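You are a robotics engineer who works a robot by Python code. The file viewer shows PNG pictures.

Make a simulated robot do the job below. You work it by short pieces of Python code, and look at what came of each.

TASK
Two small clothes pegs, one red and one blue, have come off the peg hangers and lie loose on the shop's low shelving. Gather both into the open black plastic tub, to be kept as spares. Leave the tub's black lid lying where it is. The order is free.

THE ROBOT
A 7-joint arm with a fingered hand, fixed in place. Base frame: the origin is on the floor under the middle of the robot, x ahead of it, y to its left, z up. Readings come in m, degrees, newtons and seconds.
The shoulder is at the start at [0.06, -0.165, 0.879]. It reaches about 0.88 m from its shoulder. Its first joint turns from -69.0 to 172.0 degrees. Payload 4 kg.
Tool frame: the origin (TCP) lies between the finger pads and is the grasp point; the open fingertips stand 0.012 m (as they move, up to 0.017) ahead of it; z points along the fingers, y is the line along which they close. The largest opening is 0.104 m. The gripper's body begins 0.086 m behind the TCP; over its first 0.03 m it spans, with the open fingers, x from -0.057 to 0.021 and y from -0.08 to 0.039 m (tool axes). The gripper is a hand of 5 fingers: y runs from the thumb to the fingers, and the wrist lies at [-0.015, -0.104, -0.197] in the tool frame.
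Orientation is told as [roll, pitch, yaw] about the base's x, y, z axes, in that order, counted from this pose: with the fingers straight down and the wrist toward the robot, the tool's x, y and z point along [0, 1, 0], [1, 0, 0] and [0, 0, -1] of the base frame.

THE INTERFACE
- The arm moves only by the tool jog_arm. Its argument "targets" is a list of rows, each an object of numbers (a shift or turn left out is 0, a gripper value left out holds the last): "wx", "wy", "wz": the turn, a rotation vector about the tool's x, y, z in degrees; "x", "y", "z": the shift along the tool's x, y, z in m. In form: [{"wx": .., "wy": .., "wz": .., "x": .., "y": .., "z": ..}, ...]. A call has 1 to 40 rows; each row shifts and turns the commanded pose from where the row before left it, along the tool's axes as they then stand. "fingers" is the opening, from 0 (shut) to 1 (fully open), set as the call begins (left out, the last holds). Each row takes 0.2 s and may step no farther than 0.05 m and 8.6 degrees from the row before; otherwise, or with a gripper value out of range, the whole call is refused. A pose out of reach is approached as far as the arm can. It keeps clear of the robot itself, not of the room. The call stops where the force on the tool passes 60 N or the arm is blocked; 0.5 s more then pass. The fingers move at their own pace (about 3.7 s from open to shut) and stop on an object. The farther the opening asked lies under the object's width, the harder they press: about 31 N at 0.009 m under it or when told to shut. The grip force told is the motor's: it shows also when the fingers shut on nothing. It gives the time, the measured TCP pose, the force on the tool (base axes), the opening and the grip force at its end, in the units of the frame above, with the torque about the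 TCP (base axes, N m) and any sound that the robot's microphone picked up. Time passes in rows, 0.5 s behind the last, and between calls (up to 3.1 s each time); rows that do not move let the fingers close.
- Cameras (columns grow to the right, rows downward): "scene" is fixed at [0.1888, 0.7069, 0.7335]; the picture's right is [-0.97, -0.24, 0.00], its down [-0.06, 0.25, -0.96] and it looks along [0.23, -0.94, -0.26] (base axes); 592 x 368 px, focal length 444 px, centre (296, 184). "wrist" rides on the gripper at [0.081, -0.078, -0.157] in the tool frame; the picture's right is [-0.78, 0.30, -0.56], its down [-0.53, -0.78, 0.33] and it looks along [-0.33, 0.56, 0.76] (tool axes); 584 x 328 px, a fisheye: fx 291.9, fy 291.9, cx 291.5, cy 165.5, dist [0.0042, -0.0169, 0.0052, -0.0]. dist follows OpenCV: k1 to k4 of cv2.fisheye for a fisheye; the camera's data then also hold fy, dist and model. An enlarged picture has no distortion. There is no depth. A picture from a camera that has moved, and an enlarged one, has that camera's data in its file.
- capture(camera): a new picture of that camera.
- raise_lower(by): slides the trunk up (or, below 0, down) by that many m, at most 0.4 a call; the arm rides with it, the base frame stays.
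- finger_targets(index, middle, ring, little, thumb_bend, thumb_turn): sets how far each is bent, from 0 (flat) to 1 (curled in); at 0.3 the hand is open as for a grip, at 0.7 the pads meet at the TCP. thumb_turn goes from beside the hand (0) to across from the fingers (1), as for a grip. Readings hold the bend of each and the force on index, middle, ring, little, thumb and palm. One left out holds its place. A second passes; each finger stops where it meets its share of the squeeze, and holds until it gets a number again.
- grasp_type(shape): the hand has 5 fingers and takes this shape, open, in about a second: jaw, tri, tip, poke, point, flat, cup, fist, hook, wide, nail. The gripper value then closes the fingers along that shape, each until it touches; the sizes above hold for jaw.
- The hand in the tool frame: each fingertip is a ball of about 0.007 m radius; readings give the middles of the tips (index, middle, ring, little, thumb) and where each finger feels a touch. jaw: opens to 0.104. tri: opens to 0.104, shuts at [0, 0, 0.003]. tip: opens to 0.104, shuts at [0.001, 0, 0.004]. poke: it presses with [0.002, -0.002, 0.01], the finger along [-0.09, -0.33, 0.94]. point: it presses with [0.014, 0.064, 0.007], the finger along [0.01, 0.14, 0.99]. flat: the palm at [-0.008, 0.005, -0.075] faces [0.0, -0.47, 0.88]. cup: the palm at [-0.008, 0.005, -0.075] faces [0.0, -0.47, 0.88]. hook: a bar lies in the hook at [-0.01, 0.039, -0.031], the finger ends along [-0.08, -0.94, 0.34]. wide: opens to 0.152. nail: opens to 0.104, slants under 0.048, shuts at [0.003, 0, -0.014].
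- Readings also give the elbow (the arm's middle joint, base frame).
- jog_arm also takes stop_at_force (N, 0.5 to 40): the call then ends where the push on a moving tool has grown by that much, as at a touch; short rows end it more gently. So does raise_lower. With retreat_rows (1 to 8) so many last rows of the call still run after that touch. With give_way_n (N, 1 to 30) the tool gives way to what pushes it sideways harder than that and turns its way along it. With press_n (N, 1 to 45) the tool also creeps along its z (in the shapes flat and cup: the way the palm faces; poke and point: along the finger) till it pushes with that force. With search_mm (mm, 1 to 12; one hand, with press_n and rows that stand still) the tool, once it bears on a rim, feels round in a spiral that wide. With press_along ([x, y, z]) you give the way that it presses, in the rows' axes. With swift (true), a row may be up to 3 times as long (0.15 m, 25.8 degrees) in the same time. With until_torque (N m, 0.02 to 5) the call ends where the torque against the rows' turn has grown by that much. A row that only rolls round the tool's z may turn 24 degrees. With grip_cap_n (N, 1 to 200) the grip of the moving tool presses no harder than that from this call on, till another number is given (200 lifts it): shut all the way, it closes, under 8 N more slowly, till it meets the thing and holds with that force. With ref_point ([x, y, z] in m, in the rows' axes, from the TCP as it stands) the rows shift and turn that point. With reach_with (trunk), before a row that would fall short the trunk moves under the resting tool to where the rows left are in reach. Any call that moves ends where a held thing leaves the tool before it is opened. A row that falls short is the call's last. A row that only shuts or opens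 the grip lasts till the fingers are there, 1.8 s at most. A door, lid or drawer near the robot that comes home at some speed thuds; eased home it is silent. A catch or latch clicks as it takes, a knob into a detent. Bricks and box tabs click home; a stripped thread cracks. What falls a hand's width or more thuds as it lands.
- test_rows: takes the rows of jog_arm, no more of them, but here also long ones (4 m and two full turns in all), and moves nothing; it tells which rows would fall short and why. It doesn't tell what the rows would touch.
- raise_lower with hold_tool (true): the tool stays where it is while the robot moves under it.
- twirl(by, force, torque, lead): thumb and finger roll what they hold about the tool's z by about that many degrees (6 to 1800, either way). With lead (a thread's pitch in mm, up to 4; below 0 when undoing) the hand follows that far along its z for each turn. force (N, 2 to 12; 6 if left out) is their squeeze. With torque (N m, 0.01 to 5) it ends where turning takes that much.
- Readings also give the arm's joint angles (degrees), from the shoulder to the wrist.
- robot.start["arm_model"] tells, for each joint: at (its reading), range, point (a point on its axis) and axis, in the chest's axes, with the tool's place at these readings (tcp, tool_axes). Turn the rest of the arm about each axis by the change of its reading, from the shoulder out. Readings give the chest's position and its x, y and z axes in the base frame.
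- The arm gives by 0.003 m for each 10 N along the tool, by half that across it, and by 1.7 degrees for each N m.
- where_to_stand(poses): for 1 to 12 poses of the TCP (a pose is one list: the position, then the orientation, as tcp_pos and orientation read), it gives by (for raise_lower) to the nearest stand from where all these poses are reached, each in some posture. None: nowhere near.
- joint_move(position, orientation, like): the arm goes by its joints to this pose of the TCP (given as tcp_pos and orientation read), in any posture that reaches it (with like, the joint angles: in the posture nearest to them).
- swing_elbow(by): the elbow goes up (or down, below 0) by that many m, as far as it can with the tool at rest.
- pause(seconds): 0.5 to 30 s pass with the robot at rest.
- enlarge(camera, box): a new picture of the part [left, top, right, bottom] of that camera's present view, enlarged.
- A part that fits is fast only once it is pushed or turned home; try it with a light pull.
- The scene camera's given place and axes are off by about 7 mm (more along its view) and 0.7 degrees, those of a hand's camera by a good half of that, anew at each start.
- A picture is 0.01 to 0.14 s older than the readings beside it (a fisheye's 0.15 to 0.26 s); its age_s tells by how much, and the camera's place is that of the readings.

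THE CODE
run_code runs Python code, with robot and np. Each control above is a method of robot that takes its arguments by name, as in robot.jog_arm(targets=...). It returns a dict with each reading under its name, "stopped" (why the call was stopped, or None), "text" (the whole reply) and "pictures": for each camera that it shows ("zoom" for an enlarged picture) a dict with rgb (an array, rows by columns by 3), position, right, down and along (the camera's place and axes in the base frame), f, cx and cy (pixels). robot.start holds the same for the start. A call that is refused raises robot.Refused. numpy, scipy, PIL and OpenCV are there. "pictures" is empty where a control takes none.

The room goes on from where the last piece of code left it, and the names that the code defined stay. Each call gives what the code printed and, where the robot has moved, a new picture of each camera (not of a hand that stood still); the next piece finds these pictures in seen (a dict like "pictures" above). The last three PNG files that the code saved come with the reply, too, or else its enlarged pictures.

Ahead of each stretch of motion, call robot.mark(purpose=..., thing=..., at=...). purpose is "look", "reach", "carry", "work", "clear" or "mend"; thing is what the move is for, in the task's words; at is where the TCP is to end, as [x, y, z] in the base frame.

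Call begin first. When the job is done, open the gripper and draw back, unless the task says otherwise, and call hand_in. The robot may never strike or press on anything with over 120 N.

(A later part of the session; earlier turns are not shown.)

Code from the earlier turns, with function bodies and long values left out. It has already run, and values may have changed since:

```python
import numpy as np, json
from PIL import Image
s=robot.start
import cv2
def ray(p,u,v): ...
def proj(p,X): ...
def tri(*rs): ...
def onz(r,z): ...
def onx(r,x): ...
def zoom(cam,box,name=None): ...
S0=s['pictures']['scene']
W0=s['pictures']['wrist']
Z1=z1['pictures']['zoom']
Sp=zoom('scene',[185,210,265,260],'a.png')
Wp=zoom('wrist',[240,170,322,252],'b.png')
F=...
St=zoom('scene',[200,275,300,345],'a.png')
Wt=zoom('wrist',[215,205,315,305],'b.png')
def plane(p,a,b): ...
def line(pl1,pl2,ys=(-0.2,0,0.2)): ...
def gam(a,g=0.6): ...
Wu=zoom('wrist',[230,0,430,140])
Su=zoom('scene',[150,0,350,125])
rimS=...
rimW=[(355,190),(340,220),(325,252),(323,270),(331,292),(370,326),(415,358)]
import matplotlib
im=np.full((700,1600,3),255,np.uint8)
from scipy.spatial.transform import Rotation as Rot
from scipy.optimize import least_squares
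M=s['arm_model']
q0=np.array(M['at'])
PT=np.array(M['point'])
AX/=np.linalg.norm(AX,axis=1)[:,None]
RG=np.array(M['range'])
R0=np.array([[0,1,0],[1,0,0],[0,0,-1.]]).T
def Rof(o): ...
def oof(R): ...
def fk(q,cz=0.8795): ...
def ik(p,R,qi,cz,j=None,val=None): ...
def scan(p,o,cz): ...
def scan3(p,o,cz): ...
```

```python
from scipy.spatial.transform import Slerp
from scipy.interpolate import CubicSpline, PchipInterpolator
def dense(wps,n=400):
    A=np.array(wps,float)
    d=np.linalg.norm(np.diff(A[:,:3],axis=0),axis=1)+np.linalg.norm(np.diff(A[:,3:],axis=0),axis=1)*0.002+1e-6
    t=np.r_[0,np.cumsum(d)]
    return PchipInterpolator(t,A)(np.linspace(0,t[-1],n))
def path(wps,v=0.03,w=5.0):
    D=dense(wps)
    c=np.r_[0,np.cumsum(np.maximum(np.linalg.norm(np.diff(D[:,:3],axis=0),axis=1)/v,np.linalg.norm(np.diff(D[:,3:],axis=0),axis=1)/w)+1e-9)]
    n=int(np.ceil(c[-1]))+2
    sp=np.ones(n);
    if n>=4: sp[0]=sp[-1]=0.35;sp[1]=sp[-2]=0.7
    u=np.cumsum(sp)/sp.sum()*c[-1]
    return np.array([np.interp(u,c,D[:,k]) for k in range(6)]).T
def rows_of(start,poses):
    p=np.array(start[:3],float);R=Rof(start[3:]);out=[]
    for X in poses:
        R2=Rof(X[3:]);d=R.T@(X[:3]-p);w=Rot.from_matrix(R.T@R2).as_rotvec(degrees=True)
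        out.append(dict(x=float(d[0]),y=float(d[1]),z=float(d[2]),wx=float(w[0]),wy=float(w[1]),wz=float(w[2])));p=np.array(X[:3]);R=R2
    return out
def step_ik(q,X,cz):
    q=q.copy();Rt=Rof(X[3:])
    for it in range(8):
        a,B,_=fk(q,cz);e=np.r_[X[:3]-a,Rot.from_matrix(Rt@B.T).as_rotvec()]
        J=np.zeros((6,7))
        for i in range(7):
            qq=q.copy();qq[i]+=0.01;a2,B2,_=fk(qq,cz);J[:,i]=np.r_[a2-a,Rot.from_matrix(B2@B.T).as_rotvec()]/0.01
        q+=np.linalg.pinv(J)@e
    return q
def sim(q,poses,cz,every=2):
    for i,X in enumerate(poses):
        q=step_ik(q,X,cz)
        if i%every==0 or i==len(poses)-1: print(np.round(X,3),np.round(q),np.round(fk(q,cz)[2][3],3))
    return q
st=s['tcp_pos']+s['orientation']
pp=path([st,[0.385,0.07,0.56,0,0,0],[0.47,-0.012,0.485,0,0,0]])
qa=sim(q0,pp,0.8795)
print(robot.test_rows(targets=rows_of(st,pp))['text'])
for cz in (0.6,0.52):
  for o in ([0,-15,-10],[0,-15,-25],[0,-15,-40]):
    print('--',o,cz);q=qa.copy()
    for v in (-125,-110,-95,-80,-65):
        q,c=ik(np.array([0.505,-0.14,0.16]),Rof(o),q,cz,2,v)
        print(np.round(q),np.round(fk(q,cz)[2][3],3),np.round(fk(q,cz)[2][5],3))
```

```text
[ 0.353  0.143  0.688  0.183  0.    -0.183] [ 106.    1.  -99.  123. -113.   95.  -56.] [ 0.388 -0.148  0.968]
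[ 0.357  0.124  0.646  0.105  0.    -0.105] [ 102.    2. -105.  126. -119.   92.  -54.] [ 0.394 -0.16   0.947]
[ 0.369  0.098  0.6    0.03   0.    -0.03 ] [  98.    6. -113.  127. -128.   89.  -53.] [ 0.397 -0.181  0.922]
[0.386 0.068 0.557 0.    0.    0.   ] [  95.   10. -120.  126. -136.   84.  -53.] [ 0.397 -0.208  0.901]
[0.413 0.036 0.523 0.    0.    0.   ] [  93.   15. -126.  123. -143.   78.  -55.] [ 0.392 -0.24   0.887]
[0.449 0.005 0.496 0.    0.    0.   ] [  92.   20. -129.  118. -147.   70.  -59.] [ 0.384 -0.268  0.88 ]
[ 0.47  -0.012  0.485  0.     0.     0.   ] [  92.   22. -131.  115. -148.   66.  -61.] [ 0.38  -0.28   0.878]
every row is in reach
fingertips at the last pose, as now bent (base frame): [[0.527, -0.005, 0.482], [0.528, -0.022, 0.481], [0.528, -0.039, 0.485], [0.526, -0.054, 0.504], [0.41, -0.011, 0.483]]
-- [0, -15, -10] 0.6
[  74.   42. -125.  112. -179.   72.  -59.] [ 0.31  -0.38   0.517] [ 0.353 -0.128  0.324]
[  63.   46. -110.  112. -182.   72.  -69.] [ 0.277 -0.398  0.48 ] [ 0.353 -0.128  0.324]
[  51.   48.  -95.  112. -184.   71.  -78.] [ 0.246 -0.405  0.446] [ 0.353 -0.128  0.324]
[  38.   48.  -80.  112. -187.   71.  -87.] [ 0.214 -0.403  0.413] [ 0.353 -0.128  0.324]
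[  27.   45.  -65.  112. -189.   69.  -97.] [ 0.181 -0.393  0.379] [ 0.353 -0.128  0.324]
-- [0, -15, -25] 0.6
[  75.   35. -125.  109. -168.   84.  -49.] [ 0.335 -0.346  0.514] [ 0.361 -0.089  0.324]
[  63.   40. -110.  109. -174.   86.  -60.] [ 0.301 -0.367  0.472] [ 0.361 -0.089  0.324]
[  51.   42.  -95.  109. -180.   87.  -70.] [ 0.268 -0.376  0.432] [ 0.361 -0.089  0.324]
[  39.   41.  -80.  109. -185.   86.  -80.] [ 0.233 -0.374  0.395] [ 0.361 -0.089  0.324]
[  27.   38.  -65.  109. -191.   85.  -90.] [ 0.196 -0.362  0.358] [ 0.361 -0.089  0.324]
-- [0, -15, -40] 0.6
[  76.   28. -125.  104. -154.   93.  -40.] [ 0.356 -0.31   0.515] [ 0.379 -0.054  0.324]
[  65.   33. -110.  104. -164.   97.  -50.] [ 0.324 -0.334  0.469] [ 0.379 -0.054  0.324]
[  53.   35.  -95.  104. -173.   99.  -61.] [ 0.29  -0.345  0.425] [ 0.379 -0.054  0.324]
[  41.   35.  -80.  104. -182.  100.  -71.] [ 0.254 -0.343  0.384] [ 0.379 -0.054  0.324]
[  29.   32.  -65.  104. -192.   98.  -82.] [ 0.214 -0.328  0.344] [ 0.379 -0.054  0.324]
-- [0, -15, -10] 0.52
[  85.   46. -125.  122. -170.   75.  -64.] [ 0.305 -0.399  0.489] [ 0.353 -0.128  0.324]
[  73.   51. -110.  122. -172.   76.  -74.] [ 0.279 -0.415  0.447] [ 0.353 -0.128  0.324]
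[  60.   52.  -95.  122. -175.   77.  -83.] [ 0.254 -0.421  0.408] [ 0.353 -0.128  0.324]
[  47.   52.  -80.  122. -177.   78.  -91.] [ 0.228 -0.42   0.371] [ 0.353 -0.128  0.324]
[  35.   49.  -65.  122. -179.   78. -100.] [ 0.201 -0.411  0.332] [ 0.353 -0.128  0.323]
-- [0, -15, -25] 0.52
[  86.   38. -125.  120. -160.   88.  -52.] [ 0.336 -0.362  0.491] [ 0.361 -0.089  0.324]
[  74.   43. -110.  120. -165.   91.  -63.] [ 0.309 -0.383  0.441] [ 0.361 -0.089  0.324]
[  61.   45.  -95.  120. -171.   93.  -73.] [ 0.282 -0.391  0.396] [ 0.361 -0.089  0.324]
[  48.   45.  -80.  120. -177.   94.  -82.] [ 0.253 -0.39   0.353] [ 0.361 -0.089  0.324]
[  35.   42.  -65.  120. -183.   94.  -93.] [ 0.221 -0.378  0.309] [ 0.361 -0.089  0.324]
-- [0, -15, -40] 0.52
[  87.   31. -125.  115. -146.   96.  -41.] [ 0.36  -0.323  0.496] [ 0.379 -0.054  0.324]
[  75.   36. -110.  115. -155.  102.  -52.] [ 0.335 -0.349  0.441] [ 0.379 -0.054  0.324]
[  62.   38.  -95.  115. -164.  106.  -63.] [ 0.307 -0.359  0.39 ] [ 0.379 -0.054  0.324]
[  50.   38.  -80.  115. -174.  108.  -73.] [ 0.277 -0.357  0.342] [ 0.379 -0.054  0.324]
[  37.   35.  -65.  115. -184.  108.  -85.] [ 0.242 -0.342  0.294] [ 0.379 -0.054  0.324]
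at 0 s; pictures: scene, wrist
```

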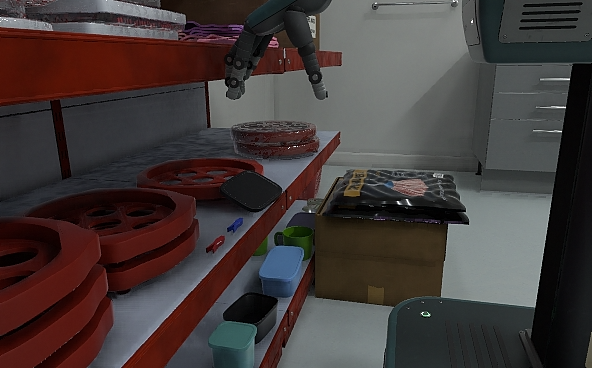

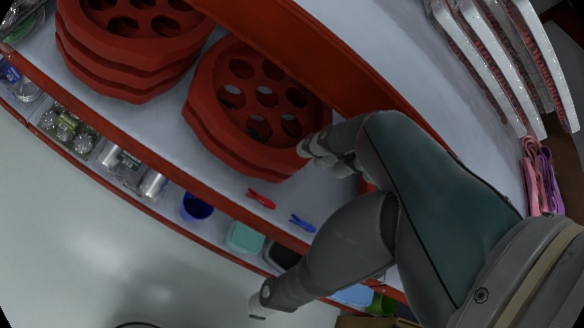

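```python
for cz in (0.58,0.52):
  for o in ([0,-10,-10],[-15,-10,-10],[-25,-10,-10],[0,-10,-20],[-15,-10,-20],[-25,-10,-20],[-15,-10,-30],[-15,-20,-20],[-15,-5,-20]):
    q=qa.copy();print(cz,o)
    for v in (-138,-125):
        q,c=ik(np.array([0.503,-0.14,0.165]),Rof(o),q,cz,2,v)
        print('   ',np.round(q),np.round(fk(q,cz)[2][3],3),np.round(fk(q,cz)[2][5],3))
```

```text
0.58 [0, -10, -10]
    [  89.   37. -138.  115. -167.   67.  -53.] [ 0.338 -0.36   0.563] [ 0.365 -0.131  0.341]
    [  80.   44. -125.  115. -169.   69.  -63.] [ 0.311 -0.388  0.525] [ 0.365 -0.131  0.341]
0.58 [-15, -10, -10]
    [  90.   27. -138.  111. -154.   79.  -60.] [ 0.369 -0.306  0.565] [ 0.375 -0.08   0.338]
    [  80.   34. -125.  111. -160.   84.  -70.] [ 0.345 -0.342  0.521] [ 0.375 -0.08   0.338]
0.58 [-25, -10, -10]
    [  89.   20. -138.  107. -146.   86.  -64.] [ 0.383 -0.269  0.561] [ 0.382 -0.048  0.329]
    [  80.   28. -125.  107. -155.   92.  -75.] [ 0.362 -0.309  0.515] [ 0.382 -0.048  0.329]
0.58 [0, -10, -20]
    [  90.   33. -138.  114. -159.   74.  -45.] [ 0.354 -0.336  0.565] [ 0.369 -0.107  0.341]
    [  80.   39. -125.  114. -163.   78.  -56.] [ 0.327 -0.368  0.523] [ 0.369 -0.107  0.341]
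0.58 [-15, -10, -20]
    [  91.   22. -138.  108. -144.   83.  -53.] [ 0.38  -0.281  0.569] [ 0.387 -0.059  0.338]
    [  81.   30. -125.  108. -152.   89.  -64.] [ 0.358 -0.319  0.523] [ 0.387 -0.059  0.338]
0.58 [-25, -10, -20]
    [  90.   16. -138.  103. -136.   88.  -59.] [ 0.39  -0.246  0.565] [ 0.4   -0.028  0.329]
    [  81.   24. -125.  103. -145.   96.  -69.] [ 0.372 -0.286  0.518] [ 0.4   -0.028  0.329]
0.58 [-15, -10, -30]
    [  91.   18. -138.  104. -135.   85.  -48.] [ 0.387 -0.259  0.572] [ 0.403 -0.04   0.338]
    [  82.   26. -125.  104. -143.   93.  -57.] [ 0.369 -0.298  0.526] [ 0.403 -0.04   0.338]
0.58 [-15, -20, -20]
    [  86.   21. -138.  108. -153.   93.  -48.] [ 0.381 -0.272  0.542] [ 0.361 -0.049  0.312]
    [  76.   28. -125.  108. -163.   98.  -59.] [ 0.356 -0.311  0.496] [ 0.361 -0.049  0.312]
0.58 [-15, -5, -20]
    [  93.   23. -138.  107. -140.   77.  -57.] [ 0.378 -0.285  0.58 ] [ 0.402 -0.064  0.35 ]
    [  83.   30. -125.  107. -146.   84.  -67.] [ 0.358 -0.322  0.535] [ 0.402 -0.064  0.35 ]
0.52 [0, -10, -10]
    [  99.   40. -138.  122. -161.   68.  -57.] [ 0.328 -0.373  0.548] [ 0.365 -0.131  0.341]
    [  89.   47. -125.  122. -162.   71.  -67.] [ 0.305 -0.4    0.504] [ 0.365 -0.131  0.341]
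0.52 [-15, -10, -10]
    [  99.   29. -138.  118. -148.   80.  -62.] [ 0.363 -0.315  0.556] [ 0.375 -0.08   0.338]
    [  89.   36. -125.  118. -153.   86.  -72.] [ 0.344 -0.352  0.506] [ 0.375 -0.08   0.338]
0.52 [-25, -10, -10]
    [  99.   21. -138.  114. -140.   87.  -65.] [ 0.38  -0.276  0.555] [ 0.382 -0.048  0.329]
    [  89.   29. -125.  114. -148.   94.  -76.] [ 0.364 -0.317  0.502] [ 0.382 -0.048  0.329]
0.52 [0, -10, -20]
    [  99.   35. -138.  121. -153.   75.  -48.] [ 0.346 -0.347  0.552] [ 0.369 -0.107  0.341]
    [  89.   42. -125.  121. -156.   80.  -59.] [ 0.324 -0.379  0.506] [ 0.369 -0.107  0.341]
0.52 [-15, -10, -20]
    [ 100.   24. -138.  115. -138.   83.  -55.] [ 0.374 -0.289  0.562] [ 0.387 -0.059  0.338]
    [  90.   32. -125.  115. -145.   91.  -65.] [ 0.358 -0.328  0.51 ] [ 0.387 -0.059  0.338]
0.52 [-25, -10, -20]
    [  99.   17. -138.  110. -130.   88.  -60.] [ 0.387 -0.251  0.559] [ 0.4   -0.028  0.329]
    [  89.   25. -125.  110. -139.   98.  -69.] [ 0.374 -0.294  0.506] [ 0.4   -0.028  0.329]
0.52 [-15, -10, -30]
    [ 101.   19. -138.  111. -129.   85.  -49.] [ 0.382 -0.265  0.566] [ 0.403 -0.04   0.338]
    [  91.   27. -125.  111. -137.   95.  -58.] [ 0.369 -0.306  0.514] [ 0.403 -0.04   0.338]
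0.52 [-15, -20, -20]
    [  95.   22. -138.  116. -147.   94.  -49.] [ 0.38  -0.279  0.535] [ 0.361 -0.049  0.312]
    [  85.   30. -125.  116. -156.  101.  -60.] [ 0.36  -0.321  0.483] [ 0.361 -0.049  0.312]
0.52 [-15, -5, -20]
    [ 102.   24. -138.  114. -133.   78.  -59.] [ 0.371 -0.293  0.572] [ 0.402 -0.064  0.35 ]
    [  92.   32. -125.  114. -139.   86.  -68.] [ 0.357 -0.332  0.521] [ 0.402 -0.064  0.35 ]
at 0 s; pictures: none, as the robot has not moved
```

```python
def cur(r): return list(r['tcp_pos'])+list(r['orientation'])
robot.mark(purpose='reach',thing='blue clothes peg',at=[0.480,-0.015,0.447])
r=robot.grasp_type(shape='nail');print(r['text'])
st=cur(r)
pp=path([st,[0.383,0.06,0.56,0,0,0],[0.468,-0.014,0.485,0,0,0]],v=0.028)
r=robot.jog_arm(targets=rows_of(st,pp),fingers=0.27);print(r['text'])
cmd=pp[-1]
Sa=zoom('scene',[180,90,380,260]);Image.fromarray(gam(Sa['rgb'])).save('a.png')
Wa=zoom('wrist',[210,130,370,290]);Image.fromarray(gam(Wa['rgb'])).save('b.png')
```

```text
time: 0.9
tcp_pos: [0.3522, 0.1481, 0.6971]
orientation: [0.2, 0.0, -0.2]
ft_force: [1.0, 0.1, 0.1]
ft_torque: [-0.02, -0.01, 0.03]
width: 0.1033
finger_force: 0.0
shape: nail
bend: [0.31, 0.9, 0.92, 0.92, 0.3, 0.97]
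finger forces: [0.0, 0.0, 0.1, 0.0, 0.1, 0.0]
fingertips: [[0.0017, 0.0578, 0.0031], [-0.0089, -0.0036, -0.0418], [-0.0254, -0.0084, -0.0511], [-0.0372, -0.0086, -0.0547], [0.0001, -0.0592, 0.0023]]
joint angles: [106.4, -0.3, -97.3, 122.7, -111.2, 95.2, -56.6]
elbow: [0.3857, -0.1413, 0.9711]
trunk travel left (down, up): [-0.374, 0.536]
chest position: [0.002, 0.0003, 0.8795]
chest axes: [[1.0, 0.0001, -0.0023], [-0.0001, 1.0, 0.0005], [0.0023, -0.0005, 1.0]]
time: 4.5
tcp_pos: [0.4669, -0.0138, 0.4841]
orientation: [0.3, 0.0, -0.2]
ft_force: [-0.5, -0.2, 0.7]
ft_torque: [0.01, 0.0, 0.0]
width: 0.0275
finger_force: 0.0
shape: nail
bend: [0.71, 0.93, 0.95, 0.96, 0.5, 1.0]
finger forces: [0.1, 0.0, 0.1, 0.0, 0.0, 0.0]
fingertips: [[0.002, 0.0209, -0.0133], [-0.0092, -0.0035, -0.0474], [-0.0249, -0.0068, -0.0551], [-0.0356, -0.0085, -0.0606], [0.0023, -0.0217, -0.015]]
joint angles: [91.8, 23.0, -130.4, 116.0, -148.8, 66.5, -60.8]
elbow: [0.3764, -0.286, 0.8771]
joints allow a turn about the tool's z of: [290.0, -70.0]
trunk travel left (down, up): [-0.374, 0.536]
chest position: [0.0018, -0.0027, 0.8784]
chest axes: [[1.0, 0.0, -0.0026], [0.0, 1.0, 0.0017], [0.0026, -0.0017, 1.0]]
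at 4 s; pictures: scene, wrist, a.png, b.png
```

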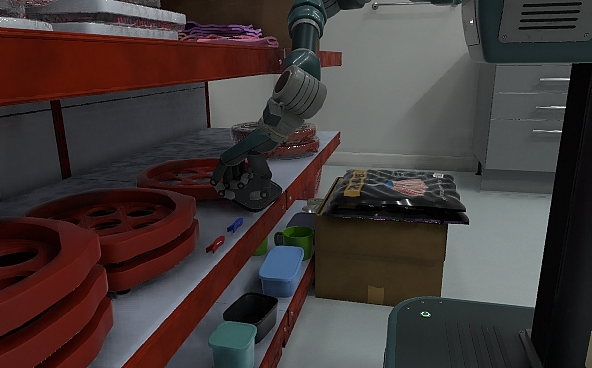

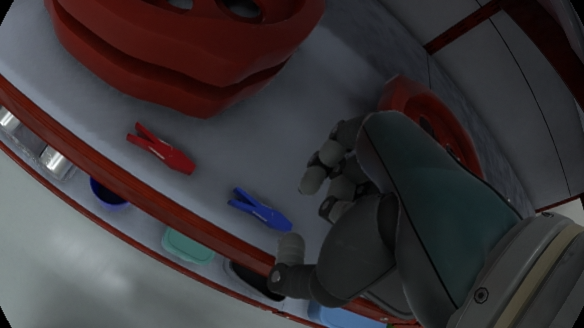

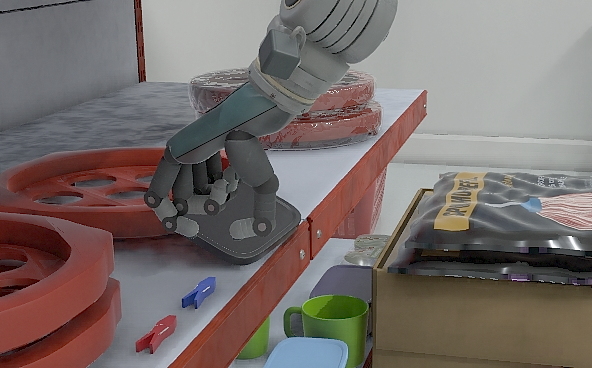

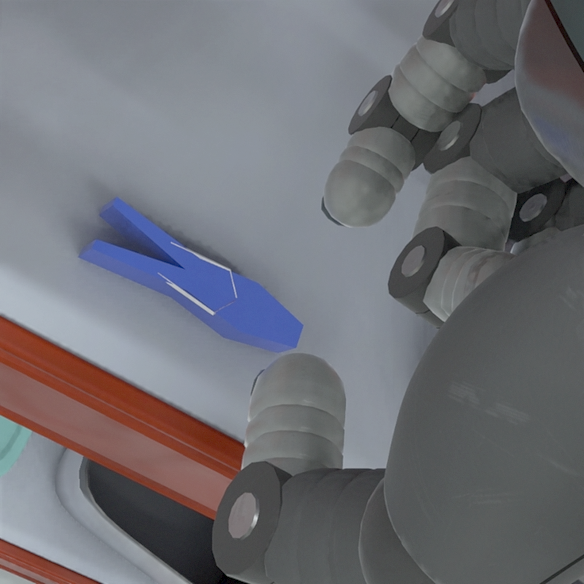

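```python
r1=r;W1=seen['wrist'];S1=seen['scene']
G={'b_notch':(185,268),'b_n1':(303,326),'b_n2':(298,340),'b_t1':(117,198),'b_t2':(96,241),'b_t2b':(79,258)}
for k,b in G.items():
    X,e=tri(ray(Sp,*F[k][0]),ray(Wp,*F[k][1]),ray(Wa,*b));X2,e2=tri(ray(Wp,*F[k][1]),ray(Wa,*b));print(k,X,np.round(e,4),X2,np.round(e2,4))
def tips(r): return np.array(r['tcp_pos'])+np.array(r['fingertips'])@Rof(r['orientation']).T
T=tips(r)
print(proj(Wa,T[0]),proj(Wa,T[4]))
Sh=zoom('scene',[190,125,310,205]);
a=gam(Sh['rgb']).copy()
for t in T: cv2.circle(a,tuple(np.round(proj(Sh,t)).astype(int)),2,(255,255,0),-1)
for y in np.arange(-0.08,0.081,0.02):
  for z in np.arange(-0.12,0.001,0.02):
    cv2.circle(a,tuple(np.round(proj(Sh,np.array(r['tcp_pos'])+Rof(r['orientation'])@[0.005,y,z])).astype(int)),1,(0,255,0),-1)
Image.fromarray(a).resize((1184,736),Image.LANCZOS).save('a.png')
Wr=zoom('wrist',[90,30,270,210]);Image.fromarray(gam(Wr['rgb'])).save('b.png')
Sr=zoom('scene',[90,180,270,300]);Image.fromarray(gam(Sr['rgb'])).save('c.png')
```

```text
b_notch [ 0.4793 -0.0024  0.4514] [0.0007 0.0003 0.001 ] [ 0.479  -0.0025  0.4513] [0.0006 0.0006]
b_n1 [ 0.4817 -0.0357  0.4522] [0.001  0.0004 0.0011] [ 0.4777 -0.0315  0.4594] [0.0005 0.0005]
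b_n2 [ 0.4767 -0.0356  0.4525] [0.     0.0004 0.0003] [ 0.4739 -0.0321  0.4583] [0.0001 0.0001]
b_t1 [0.4849 0.0185 0.4515] [0.0002 0.0004 0.0005] [0.4839 0.0192 0.4534] [0.0004 0.0004]
b_t2 [0.4736 0.0185 0.4516] [0.0002 0.0005 0.0006] [0.4723 0.0194 0.4542] [0.0004 0.0004]
b_t2b [0.4726 0.0184 0.4436] [0.0015 0.0004 0.0015] [0.4707 0.0192 0.4462] [0.0007 0.0007]
[348.9867 198.6322] [286.8577 396.6545]
at 4 s; pictures: a.png, b.png, c.png
```

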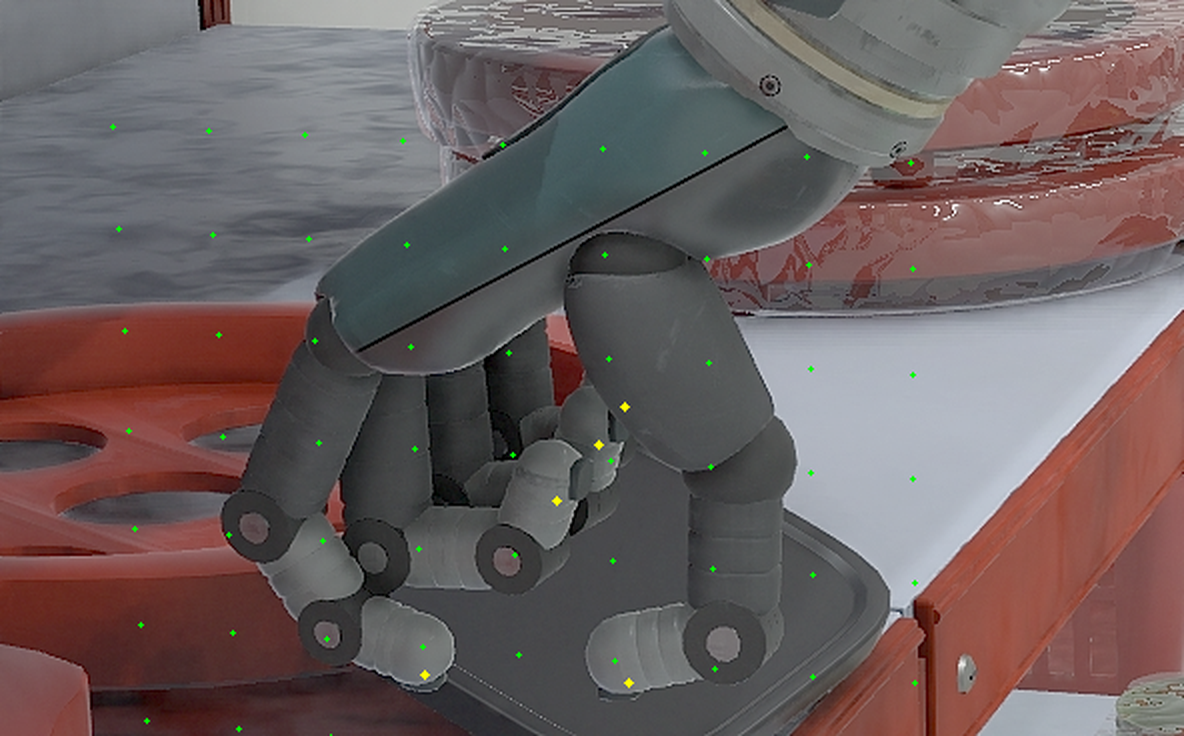

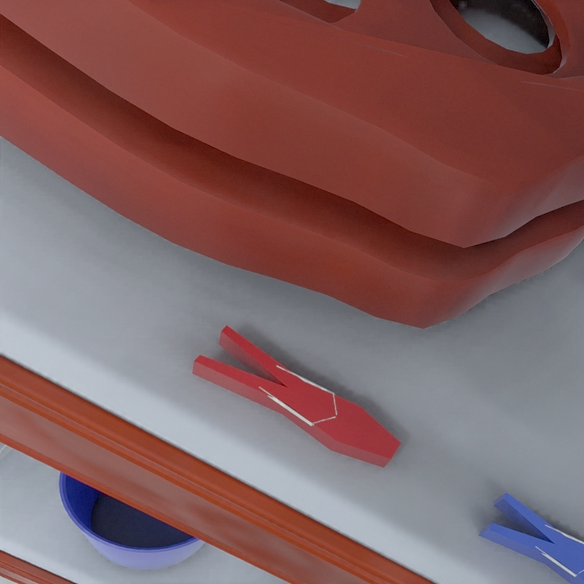

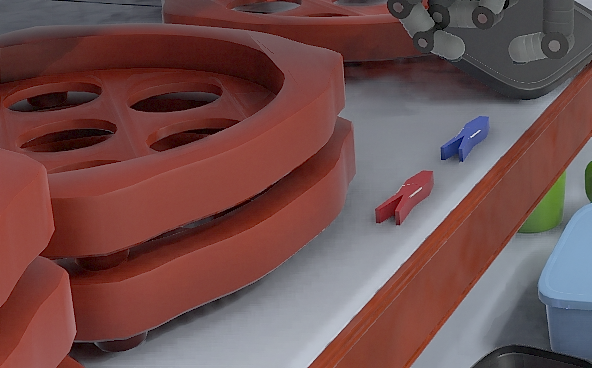

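```python
print('stack low corner',tri(ray(Sp,107,197),ray(Wp,283,97),ray(Wr,425,327)))
print('stack upper tray bottom corner',tri(ray(Sr,345,104),ray(Wr,466,247)))
for k,b in {'r_notch':(286,386),'r_n1':(401,444),'r_n2':(391,461),'r_t1':(227,326),'r_t2':(201,356),'r_t2b':(192,372)}.items():
    X,e=tri(ray(Sp,*F[k][0]),ray(Wp,*F[k][1]),ray(Wr,*b));print(k,X,np.round(e,4))
print('outline',[onz(ray(Wr,*q),0.451) for q in [(0,138),(130,220),(200,256),(330,296),(385,319),(425,327),(490,298),(560,259),(584,237)]])
print([onz(ray(W1,*q),0.451) for q in [(275,77),(292,57)]],[onz(ray(W1,*q),0.485) for q in [(292,56),(310,35),(324,10)]])
# hand joints in tool frame from scene zoom (2x coords), on planes x=const, shifted so tips agree
R1=Rof(r1['orientation']);p1=np.array(r1['tcp_pos'])
def htool(u,v,x):
    o,d=ray(Sh,u/2,v/2);o=R1.T@(o-p1);d=R1.T@d;return o+d*(x-o[0])/d[0]
for k,(u,v,x) in dict(iMCP=(350,320,0.013),iPIP=(254,527,0.016),iDIP=(327,634,0.011),itip=(421,650,0.002),mPIP=(372,556,0.0),mDIP=(506,560,-0.002),mtip=(545,470,-0.009),rPIP=(445,495,-0.02),lPIP=(500,435,-0.038),tIP=(724,643,0.012),ttip=(622,653,0.002),tMCP=(742,462,0.003),tbase=(630,280,0.003)).items(): print(k,htool(u,v,x))
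Se=zoom('scene',[240,0,400,130]);a=gam(Se['rgb']).copy()
pts=fk(np.array(r1['joint angles']))[2]
for t in pts[3:]:
    c=proj(Se,t);cv2.circle(a,tuple(np.round(c).astype(int)),int(0.045*Se['f']/((t-Se['position'])@Se['along'])),(255,255,0),1)
Image.fromarray(a).resize((1184,736),Image.LANCZOS).save('a.png')
```

```text
stack low corner (array([0.5188, 0.0646, 0.4512]), [0.0017939585847420942, 0.0019098530374994833, 0.0014653765049518716])
stack upper tray bottom corner (array([0.5194, 0.0691, 0.4927]), [0.0008077155530021452, 0.0008077155530021912])
r_notch [0.4787 0.087  0.451 ] [0.0003 0.0008 0.0009]
r_n1 [0.4816 0.0534 0.451 ] [0.0007 0.0004 0.001 ]
r_n2 [0.4757 0.0533 0.4511] [0.0007 0.0007 0.0013]
r_t1 [0.4844 0.1079 0.4507] [0.0001 0.0004 0.0003]
r_t2 [0.4732 0.1077 0.4507] [0.0002 0.0005 0.0003]
r_t2b [0.4722 0.108  0.443 ] [0.001  0.0008 0.0012]
outline [array([0.4957, 0.173 , 0.451 ]), array([0.4956, 0.1414, 0.451 ]), array([0.4977, 0.1242, 0.451 ]), array([0.5098, 0.0929, 0.451 ]), array([0.5137, 0.0769, 0.451 ]), array([0.5195, 0.066 , 0.451 ]), array([0.5444, 0.0538, 0.451 ]), array([0.5795, 0.0397, 0.451 ]), array([0.597 , 0.0358, 0.451 ])]
[array([0.6067, 0.0344, 0.451 ]), array([0.6506, 0.0295, 0.451 ])] [array([0.6057, 0.0368, 0.485 ]), array([0.6551, 0.0317, 0.485 ]), array([0.7248, 0.032 , 0.485 ])]
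iMCP [ 0.013   0.0287 -0.0863]
iPIP [ 0.016   0.0491 -0.045 ]
iDIP [ 0.011   0.0371 -0.0229]
itip [ 0.002   0.0214 -0.0183]
mPIP [ 0.      0.0318 -0.0362]
mDIP [-0.002   0.0045 -0.0367]
mtip [-0.009  -0.0014 -0.0535]
rPIP [-0.02    0.0242 -0.0441]
lPIP [-0.038   0.0192 -0.0526]
tIP [ 0.012  -0.0446 -0.0274]
ttip [ 0.002  -0.0204 -0.0207]
tMCP [ 0.003  -0.0458 -0.0607]
tbase [ 0.003  -0.0242 -0.0947]
at 4 s; pictures: a.png
```

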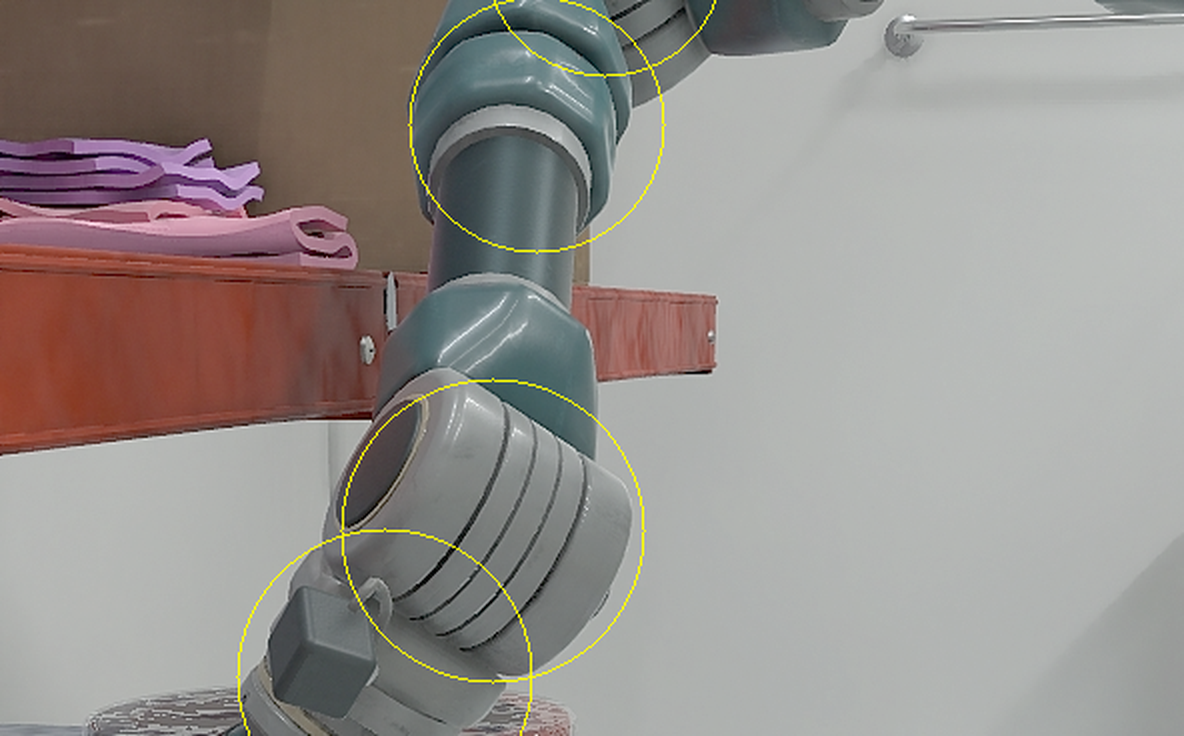

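```python
def chain(pts,n=4):
    out=[]
    for a,b in zip(pts[:-1],pts[1:]):
        for t in np.linspace(0,1,n): out.append((1-t)*np.array(a)+t*np.array(b))
    return out
def hand(w=0.0275):
    d=(0.0275-w)/2
    H=chain([(0.008,0.029,-0.081,0.012),(0.008,0.051-d*.5,-0.040,0.0095),(0.004,0.039-d*.9,-0.018,0.008),(0.002,0.021-d,-0.0133,0.007)])
    H+=chain([(-0.01,0.029,-0.081,0.012),(-0.008,0.034,-0.031,0.0095),(-0.009,0.007,-0.031,0.008),(-0.009,-0.0035,-0.047,0.007)])
    H+=chain([(-0.028,0.026,-0.083,0.012),(-0.027,0.027,-0.039,0.0095),(-0.026,0.002,-0.039,0.008)])
    H+=chain([(-0.046,0.02,-0.085,0.012),(-0.045,0.021,-0.047,0.009),(-0.04,0.0,-0.047,0.008)])
    H+=chain([(0.003,-0.024,-0.09,0.016),(0.003,-0.046+d*.6,-0.056,0.012),(0.003,-0.042+d,-0.021,0.011),(0.002,-0.0217+d,-0.015,0.008)])
    H+=chain([(-0.015,0.005,-0.095,0.02),(-0.015,-0.045,-0.125,0.036),(-0.015,-0.075,-0.16,0.036),(-0.015,-0.104,-0.197,0.05)])
    H+=[np.array((0.081,-0.078,-0.157,0.025))]
    return np.array(H)
TUB=dict(c=np.array([0.509,-0.153]),yaw=-9,hx=0.047,hy=0.061,rc=0.02,z=0.19)
def d_tub(X):
    a=np.radians(TUB['yaw']);u=(X[:,:2]-TUB['c'])@np.array([[np.cos(a),-np.sin(a)],[np.sin(a),np.cos(a)]])
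    qv=np.abs(u)-[TUB['hx']-TUB['rc'],TUB['hy']-TUB['rc']]
    sd=np.linalg.norm(np.maximum(qv,0),axis=1)+np.minimum(qv.max(1),0)-TUB['rc']
    sd=sd+0.05*np.maximum(TUB['z']-X[:,2],0)
    return np.hypot(sd,np.maximum(X[:,2]-TUB['z'],0))-0.002,sd
def d_box(X,lo,hi):
    qv=np.maximum(np.array(lo)-X,X-np.array(hi));return np.linalg.norm(np.maximum(qv,0),axis=1)+np.minimum(qv.max(1),0)
def d_shelf(X): return np.minimum(d_box(X,[0.445,-2,0.387],[1,2,0.443]),d_box(X,[0.445,-2,0.705],[1,2,0.765]))
def d_nb(X): return np.minimum(d_box(X,[0.457,-0.065,0.12],[0.545,0.03,0.209]),d_box(X,[0.45,-0.48,0.12],[0.55,-0.28,0.2]))
def clear(X,w=0.0275):
    H=hand(w);Pw=np.array(X[:3])+H[:,:3]@Rof(X[3:]).T
    return (d_tub(Pw)[0]-H[:,3]).min(),(d_shelf(Pw)-H[:,3]).min(),(d_nb(Pw)-H[:,3]).min()
def armclear(q,cz):
    p=fk(q,cz)[2];A=np.array(chain([np.r_[p[3],0.047],np.r_[p[4],0.04],np.r_[p[5],0.04]],8));return (d_shelf(A[:,:3])-A[:,3]).min()
from scipy.optimize import minimize
PEG=np.array([[0.030,0.006,-0.011],[0.030,-0.006,-0.011],[-0.025,0,-0.011]])
def best(o,m=0.007):
    R=Rof(o)
    cons=[dict(type='ineq',fun=lambda p:(np.array(clear(np.r_[p,o],0.024))-[m,0.015,0.012])*100),dict(type='ineq',fun=lambda p:(-d_tub(p+PEG@R.T)[1]-0.012)*100)]
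    b=None
    for z in (0.16,0.18):
        res=minimize(lambda p:p[2]*100,[0.509,-0.153,z],constraints=cons,method='SLSQP',bounds=[(0.48,0.54),(-0.19,-0.12),(0.12,0.22)])
        if res.success and (b is None or res.x[2]<b[2]): b=res.x
    return b
for yaw in (-20,-35,-50,-60,-70):
  for lean in (10,20,30):
   for side in (0,-12):
    R=Rot.from_euler('x',side,degrees=True).as_matrix()@Rot.from_euler('y',-lean,degrees=True).as_matrix()@Rof([0,0,yaw]);o=oof(R)
    p=best(o)
    if p is None: print(yaw,lean,side,None);continue
    q,c=ik(p,R,qa,0.56,2,-125)
    print(yaw,lean,side,np.round(o),p,'peg z',np.round((p+PEG@R.T)[:,2].mean(),3),np.round(clear(np.r_[p,o],0.024),3),np.round(q),np.round(armclear(q,0.56),3))
```

```text
-20 10 0 [  3.  -9. -20.] [ 0.5183 -0.179   0.1842] peg z 0.196 [0.007 0.018 0.051] [  86.   49. -125.  117. -162.   70.  -61.] 0.028
-20 10 -12 [ -8. -13. -18.] [ 0.5241 -0.1537  0.1834] peg z 0.192 [0.007 0.017 0.051] [  86.   38. -125.  114. -158.   83.  -64.] 0.023
-20 20 0 [  7. -19. -21.] [ 0.5279 -0.1628  0.1819] peg z 0.194 [0.007 0.048 0.064] [  81.   46. -125.  117. -176.   76.  -52.] 0.053
-20 20 -12 [ -5. -23. -17.] [ 0.4825 -0.1496  0.2008] peg z 0.21 [0.007 0.065 0.057] [  80.   41. -125.  124. -174.   95.  -58.] 0.073
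-20 30 0 [ 11. -28. -23.] [ 0.5358 -0.1683  0.183 ] peg z 0.194 [0.007 0.07  0.058] [  76.   47. -125.  115. -190.   81.  -46.] 0.072
-20 30 -12 [ -2. -32. -16.] [ 0.5373 -0.1752  0.1839] peg z 0.193 [0.007 0.081 0.049] [  75.   43. -125.  114. -189.   88.  -56.] 0.068
-35 10 0 [  6.  -8. -35.] [ 0.5098 -0.1797  0.189 ] peg z 0.201 [0.007 0.015 0.053] [  88.   45. -125.  117. -154.   80.  -48.] 0.025
-35 10 -12 [ -4. -15. -33.] [ 0.518  -0.1753  0.1804] peg z 0.19 [0.007 0.018 0.062] [  85.   36. -125.  112. -153.   91.  -51.] 0.021
-35 20 0 None
-35 20 -12 [  1. -23. -33.] [ 0.5285 -0.1606  0.1794] peg z 0.19 [0.007 0.049 0.048] [  80.   35. -125.  112. -165.   95.  -46.] 0.037
-35 30 0 [ 18. -24. -39.] [ 0.5335 -0.1568  0.1807] peg z 0.194 [0.007 0.054 0.052] [  77.   40. -125.  114. -179.   90.  -33.] 0.058
-35 30 -12 [  7. -31. -34.] [ 0.4863 -0.1665  0.2081] peg z 0.219 [0.007 0.069 0.063] [  75.   40. -125.  123. -181.  106.  -43.] 0.078
-50 10 0 None
-50 10 -12 [ -0. -16. -49.] [ 0.5151 -0.1692  0.1748] peg z 0.185 [0.007 0.015 0.047] [  84.   30. -125.  108. -144.   97.  -38.] 0.009
-50 20 0 [ 16. -13. -52.] [ 0.518  -0.1675  0.1751] peg z 0.188 [0.007 0.035 0.055] [  83.   38. -125.  114. -157.   90.  -27.] 0.035
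-50 20 -12 [  8. -22. -49.] [ 0.5255 -0.1556  0.1743] peg z 0.186 [0.007 0.044 0.034] [  81.   29. -125.  108. -155.  101.  -31.] 0.023
-50 30 0 [ 24. -19. -54.] [ 0.5292 -0.1518  0.1754] peg z 0.189 [0.007 0.045 0.038] [  78.   35. -125.  112. -167.   96.  -20.] 0.044
-50 30 -12 [ 16. -28. -51.] [ 0.5284 -0.1615  0.1833] peg z 0.195 [0.007 0.063 0.042] [  77.   31. -125.  110. -168.  105.  -28.] 0.04
-60 10 0 None
-60 10 -12 None
-60 20 0 None
-60 20 -12 None
-60 30 0 [ 27. -14. -63.] [ 0.526  -0.1554  0.1755] peg z 0.19 [0.007 0.035 0.038] [  80.   33. -125.  111. -159.   97.  -11.] 0.036
-60 30 -12 [ 21. -25. -61.] [ 0.5267 -0.1558  0.1773] peg z 0.19 [0.007 0.059 0.031] [  77.   27. -125.  107. -159.  107.  -18.] 0.029
-70 10 0 None
-70 10 -12 None
-70 20 0 [ 19.  -7. -71.] [ 0.5105 -0.1635  0.1756] peg z 0.19 [0.007 0.015 0.045] [  85.   32. -125.  110. -140.   94.  -10.] 0.014
-70 20 -12 [ 15. -18. -70.] [ 0.518  -0.173   0.1707] peg z 0.184 [0.007 0.032 0.042] [  82.   27. -125.  104. -142.  103.  -14.] 0.009
-70 30 0 None
-70 30 -12 [ 25. -21. -71.] [ 0.5153 -0.1533  0.1827] peg z 0.197 [0.007 0.043 0.026] [  79.   25. -125.  107. -150.  109.   -7.] 0.024
at 4 s; pictures: none, as the robot has not moved
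```

```python
hand_nail=hand
def hand_tip(w=0.024):
    d=(w-0.012)/2
    H=chain([(0.008,0.029,-0.081,0.012),(0.006,0.031+d*.55,-0.035,0.0095),(0.004,0.023+d*.85,-0.012,0.008),(0.002,0.013+d,0.003,0.007)])
    H+=list(hand_nail()[12:40])
    H+=chain([(0.003,-0.024,-0.09,0.016),(0.002,-0.031-d*.45,-0.051,0.012),(0.001,-0.026-d*.8,-0.016,0.011),(0.0,-0.014-d,0.002,0.008)])
    H+=list(hand_nail()[52:])
    return np.array(H)
def best(o,m=0.006):
    R=Rof(o);H=hand(0.022);O=H[:,:3]@R.T;b=None
    for x in np.arange(0.495,0.536,0.003):
      for y in np.arange(-0.18,-0.119,0.004):
        if (d_tub(np.array([x,y,0.17])+PEG@R.T)[1]>-0.01).any(): continue
        z=0.21 if b is None else b[2]-0.002
        while z>0.128:
            Pw=O+[x,y,z]
            if (d_tub(Pw)[0]-H[:,3]).min()<m: break
            b=np.array([x,y,z]);z-=0.002
    return b
for nm,hand in (('nail',hand_nail),('tip',hand_tip)):
 PEG[:,2]=-0.011 if nm=='nail' else 0.006
 for yaw in (-10,-25,-40,-55):
  for lean in (6,12,18):
   for side in ((-10,) if nm=='nail' else (0,-10,-20)):
    R=Rot.from_euler('x',side,degrees=True).as_matrix()@Rot.from_euler('y',-lean,degrees=True).as_matrix()@Rof([0,0,yaw]);o=oof(R)
    p=best(o)
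    q,c=ik(p,R,qa,0.56,2,-128)
    print(nm,yaw,lean,side,np.round(o),p,'peg z',np.round((p+PEG@R.T)[:,2].mean(),3),np.round(clear(np.r_[p,o],0.022),3),np.round(q),np.round(armclear(q,0.56),3))
```

```text
nail -10 6 -10 [-9. -8. -9.] [ 0.516 -0.18   0.186] peg z 0.195 [0.007 0.007 0.065] [  90.   45. -128.  116. -157.   70.  -74.] 0.018
nail -10 12 -10 [ -8. -13.  -8.] [ 0.525 -0.148  0.182] peg z 0.191 [0.006 0.024 0.055] [  87.   40. -128.  115. -164.   75.  -68.] 0.03
nail -10 18 -10 [ -7. -19.  -7.] [ 0.525 -0.18   0.182] peg z 0.191 [0.006 0.046 0.063] [  84.   47. -128.  117. -176.   75.  -67.] 0.052
nail -25 6 -10 [ -7. -10. -24.] [ 0.516 -0.18   0.184] peg z 0.193 [0.007 0.006 0.062] [  90.   40. -128.  114. -152.   80.  -60.] 0.015
nail -25 12 -10 [ -4. -15. -23.] [ 0.519 -0.18   0.182] peg z 0.192 [0.007 0.027 0.06 ] [  87.   41. -128.  115. -161.   83.  -57.] 0.033
nail -25 18 -10 [ -2. -20. -23.] [ 0.525 -0.18   0.18 ] peg z 0.19 [0.006 0.046 0.058] [  83.   41. -128.  115. -169.   85.  -53.] 0.045
nail -40 6 -10 [ -4. -11. -39.] [ 0.513 -0.18   0.18 ] peg z 0.19 [0.006 0.003 0.06 ] [  89.   35. -128.  111. -144.   88.  -47.] 0.008
nail -40 12 -10 [ -0. -16. -39.] [ 0.516 -0.18   0.178] peg z 0.189 [0.006 0.024 0.058] [  86.   36. -128.  112. -152.   91.  -43.] 0.023
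nail -40 18 -10 [  4. -20. -39.] [ 0.522 -0.172  0.176] peg z 0.187 [0.006 0.043 0.057] [  83.   35. -128.  112. -159.   93.  -39.] 0.033
nail -55 6 -10 [ -1. -12. -54.] [ 0.51  -0.172  0.166] peg z 0.177 [0.006 0.006 0.048] [  87.   28. -128.  105. -135.   93.  -34.] -0.004
nail -55 12 -10 [  4. -15. -54.] [ 0.513 -0.176  0.168] peg z 0.179 [0.006 0.022 0.053] [  86.   30. -128.  108. -142.   95.  -30.] 0.01
nail -55 18 -10 [  9. -18. -55.] [ 0.519 -0.172  0.17 ] peg z 0.182 [0.006 0.037 0.05 ] [  84.   30. -128.  108. -149.   98.  -26.] 0.02
tip -10 6 0 [  1.  -6. -10.] [ 0.51  -0.176  0.174] peg z 0.168 [0.006 0.016 0.051] [  89.   50. -128.  116. -161.   60.  -69.] 0.027
tip -10 6 -10 [-9. -8. -9.] [ 0.513 -0.16   0.176] peg z 0.168 [0.006 0.014 0.068] [  89.   42. -128.  115. -157.   72.  -72.] 0.023
tip -10 6 -20 [-19.  -9.  -7.] [ 0.513 -0.164  0.178] peg z 0.169 [0.006 0.018 0.056] [  88.   36. -128.  114. -155.   82.  -76.] 0.023
tip -10 12 0 [  2. -12. -10.] [ 0.513 -0.176  0.178] peg z 0.173 [0.006 0.035 0.053] [  86.   51. -128.  118. -171.   64.  -64.] 0.045
tip -10 12 -10 [ -8. -13.  -8.] [ 0.513 -0.176  0.178] peg z 0.171 [0.006 0.036 0.065] [  86.   46. -128.  118. -168.   74.  -69.] 0.044
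tip -10 12 -20 [-18. -15.  -6.] [ 0.516 -0.164  0.18 ] peg z 0.171 [0.006 0.037 0.054] [  85.   38. -128.  115. -164.   84.  -73.] 0.038
tip -10 18 0 [  3. -18. -11.] [ 0.516 -0.176  0.178] peg z 0.173 [0.006 0.054 0.053] [  83.   52. -128.  118. -180.   67.  -59.] 0.062
tip -10 18 -10 [ -7. -19.  -7.] [ 0.516 -0.176  0.178] peg z 0.171 [0.006 0.056 0.065] [  83.   46. -128.  118. -177.   76.  -66.] 0.06
tip -10 18 -20 [-18. -20.  -4.] [ 0.519 -0.164  0.18 ] peg z 0.171 [0.006 0.057 0.052] [  82.   39. -128.  116. -173.   86.  -71.] 0.051
tip -25 6 0 [  3.  -5. -25.] [ 0.51  -0.172  0.174] peg z 0.169 [0.006 0.012 0.053] [  89.   45. -128.  116. -154.   71.  -56.] 0.022
tip -25 6 -10 [ -7. -10. -24.] [ 0.51  -0.176  0.174] peg z 0.167 [0.006 0.016 0.06 ] [  88.   39. -128.  114. -153.   81.  -59.] 0.022
tip -25 6 -20 [-16. -14. -22.] [ 0.513 -0.164  0.174] peg z 0.165 [0.006 0.022 0.047] [  86.   31. -128.  110. -150.   91.  -62.] 0.017
tip -25 12 0 [  5. -11. -25.] [ 0.513 -0.168  0.174] peg z 0.169 [0.006 0.032 0.056] [  86.   44. -128.  117. -163.   75.  -51.] 0.04
tip -25 12 -10 [ -4. -15. -23.] [ 0.516 -0.156  0.174] peg z 0.167 [0.006 0.034 0.056] [  85.   36. -128.  114. -159.   85.  -54.] 0.033
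tip -25 12 -20 [-14. -19. -21.] [ 0.516 -0.168  0.178] peg z 0.17 [0.006 0.04  0.045] [  84.   33. -128.  112. -159.   93.  -60.] 0.031
tip -25 18 0 [  8. -16. -26.] [ 0.516 -0.168  0.176] peg z 0.172 [0.006 0.049 0.057] [  83.   45. -128.  118. -171.   78.  -47.] 0.054
tip -25 18 -10 [ -2. -20. -23.] [ 0.516 -0.176  0.178] peg z 0.172 [0.007 0.055 0.061] [  83.   41. -128.  116. -170.   87.  -53.] 0.052
tip -25 18 -20 [-12. -24. -19.] [ 0.519 -0.168  0.18 ] peg z 0.172 [0.006 0.059 0.043] [  82.   34. -128.  113. -167.   96.  -58.] 0.043
tip -40 6 0 [  4.  -5. -40.] [ 0.513 -0.144  0.16 ] peg z 0.155 [0.006 0.008 0.044] [  88.   34. -128.  110. -144.   80.  -41.] 0.008
tip -40 6 -10 [ -4. -11. -39.] [ 0.51  -0.176  0.162] peg z 0.155 [0.006 0.018 0.057] [  86.   34. -128.  109. -146.   88.  -46.] 0.013
tip -40 6 -20 [-12. -17. -37.] [ 0.513 -0.164  0.162] peg z 0.154 [0.006 0.03  0.036] [  84.   26. -128.  105. -144.   97.  -48.] 0.007
tip -40 12 0 [  8.  -9. -41.] [ 0.516 -0.152  0.162] peg z 0.158 [0.006 0.027 0.052] [  86.   36. -128.  112. -152.   82.  -37.] 0.024
tip -40 12 -10 [ -0. -16. -39.] [ 0.516 -0.16   0.162] peg z 0.156 [0.006 0.035 0.049] [  84.   31. -128.  110. -152.   91.  -41.] 0.022
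tip -40 12 -20 [ -8. -22. -36.] [ 0.516 -0.168  0.168] peg z 0.161 [0.006 0.044 0.038] [  83.   28. -128.  107. -151.  100.  -46.] 0.019
tip -40 18 0 [ 12. -14. -41.] [ 0.519 -0.152  0.166] peg z 0.163 [0.006 0.044 0.052] [  84.   36. -128.  113. -160.   86.  -33.] 0.037
tip -40 18 -10 [  4. -20. -39.] [ 0.522 -0.14   0.168] peg z 0.163 [0.006 0.049 0.032] [  83.   29. -128.  110. -156.   95.  -37.] 0.026
tip -40 18 -20 [ -5. -26. -36.] [ 0.516 -0.18   0.174] peg z 0.168 [0.006 0.061 0.04 ] [  81.   31. -128.  110. -161.  102.  -44.] 0.034
tip -55 6 0 [  5.  -3. -55.] [ 0.513 -0.148  0.134] peg z 0.129 [0.006 0.019 0.035] [  85.   29. -128.  103. -136.   82.  -30.] -0.004
tip -55 6 -10 [ -1. -12. -54.] [ 0.513 -0.156  0.13 ] peg z 0.124 [0.006 0.038 0.019] [  82.   24. -128.   99. -136.   91.  -32.] -0.003
tip -55 6 -20 [ -7. -20. -53.] [ 0.513 -0.164  0.13 ] peg z 0.123 [0.006 0.059 0.002] [  79.   20. -128.   95. -137.  100.  -36.] -0.003
tip -55 12 0 [ 10.  -7. -56.] [ 0.519 -0.14   0.13 ] peg z 0.126 [0.006 0.038 0.023] [  83.   28. -128.  103. -143.   85.  -24.] 0.007
tip -55 12 -10 [  4. -15. -54.] [ 0.519 -0.148  0.13 ] peg z 0.125 [0.006 0.052 0.01 ] [  81.   23. -128.  100. -142.   94.  -28.] 0.006
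tip -55 12 -20 [ -2. -23. -52.] [ 0.516 -0.168  0.146] peg z 0.14 [0.006 0.058 0.015] [  80.   22. -128.   99. -143.  103.  -32.] 0.007
tip -55 18 0 [ 15. -10. -56.] [ 0.519 -0.152  0.162] peg z 0.159 [0.007 0.031 0.047] [  85.   31. -128.  110. -148.   89.  -21.] 0.02
tip -55 18 -10 [  9. -18. -55.] [ 0.519 -0.152  0.16 ] peg z 0.156 [0.006 0.045 0.031] [  82.   26. -128.  106. -147.   98.  -24.] 0.017
tip -55 18 -20 [  3. -27. -52.] [ 0.519 -0.152  0.168] peg z 0.163 [0.006 0.056 0.021] [  81.   21. -128.  102. -147.  107.  -29.] 0.012
at 4 s; pictures: none, as the robot has not moved
```

```python
robot.mark(purpose='reach',thing='blue clothes peg',at=[0.4795,-0.012,0.451])
r=robot.grasp_type(shape='tip');print(r['fingertips'],r['bend'])
st=cur(r)
pp=path([st,[0.477,-0.0125,0.473,0,0,0],[0.4793,-0.012,0.461,0,0,0]],v=0.0035)
r=robot.jog_arm(targets=rows_of(st,pp),fingers=0.24);print(r['text'])
Sh=zoom('scene',[190,145,310,245]);a=gam(Sh['rgb']).copy()
for t in tips(r): cv2.circle(a,tuple(np.round(proj(Sh,t)).astype(int)),2,(255,255,0),-1)
Image.fromarray(a).resize((1184,736),Image.LANCZOS).save('a.png')
Wb=zoom('wrist',[210,130,370,290]);a=gam(Wb['rgb']).copy()
for t in tips(r): cv2.circle(a,tuple(np.round(proj(Wb,t)).astype(int)),2,(255,255,0),-1)
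Image.fromarray(a).save('b.png')
```

```text
[[-0.0001, 0.0577, 0.002], [-0.0092, -0.0035, -0.0474], [-0.0249, -0.0068, -0.0551], [-0.0356, -0.0085, -0.0606], [0.0013, -0.0574, 0.0019]] [0.3, 0.93, 0.95, 0.96, 0.32, 0.97]
time: 8.0
tcp_pos: [0.4809, -0.01, 0.4602]
orientation: [-0.3, 0.1, 0.5]
ft_force: [0.6, -0.6, -1.2]
ft_torque: [-0.04, -0.04, -0.03]
width: 0.0243
finger_force: 0.0
shape: tip
bend: [0.6, 0.93, 0.95, 0.96, 0.61, 1.0]
finger forces: [0.1, 0.0, 0.1, 0.1, 0.0, 0.0]
fingertips: [[-0.0001, 0.0187, 0.0036], [-0.0092, -0.0035, -0.0474], [-0.0249, -0.0068, -0.0551], [-0.0364, -0.0079, -0.062], [0.0001, -0.0201, 0.0029]]
joint angles: [88.8, 21.2, -130.9, 110.5, -150.3, 64.1, -61.6]
elbow: [0.3802, -0.2751, 0.858]
joints allow a turn about the tool's z of: [300.0, -70.0]
trunk travel left (down, up): [-0.374, 0.536]
chest position: [0.0019, -0.0027, 0.8784]
chest axes: [[1.0, 0.0, -0.0027], [0.0, 1.0, 0.0017], [0.0027, -0.0017, 1.0]]
at 8 s; pictures: scene, wrist, a.png, b.png
```

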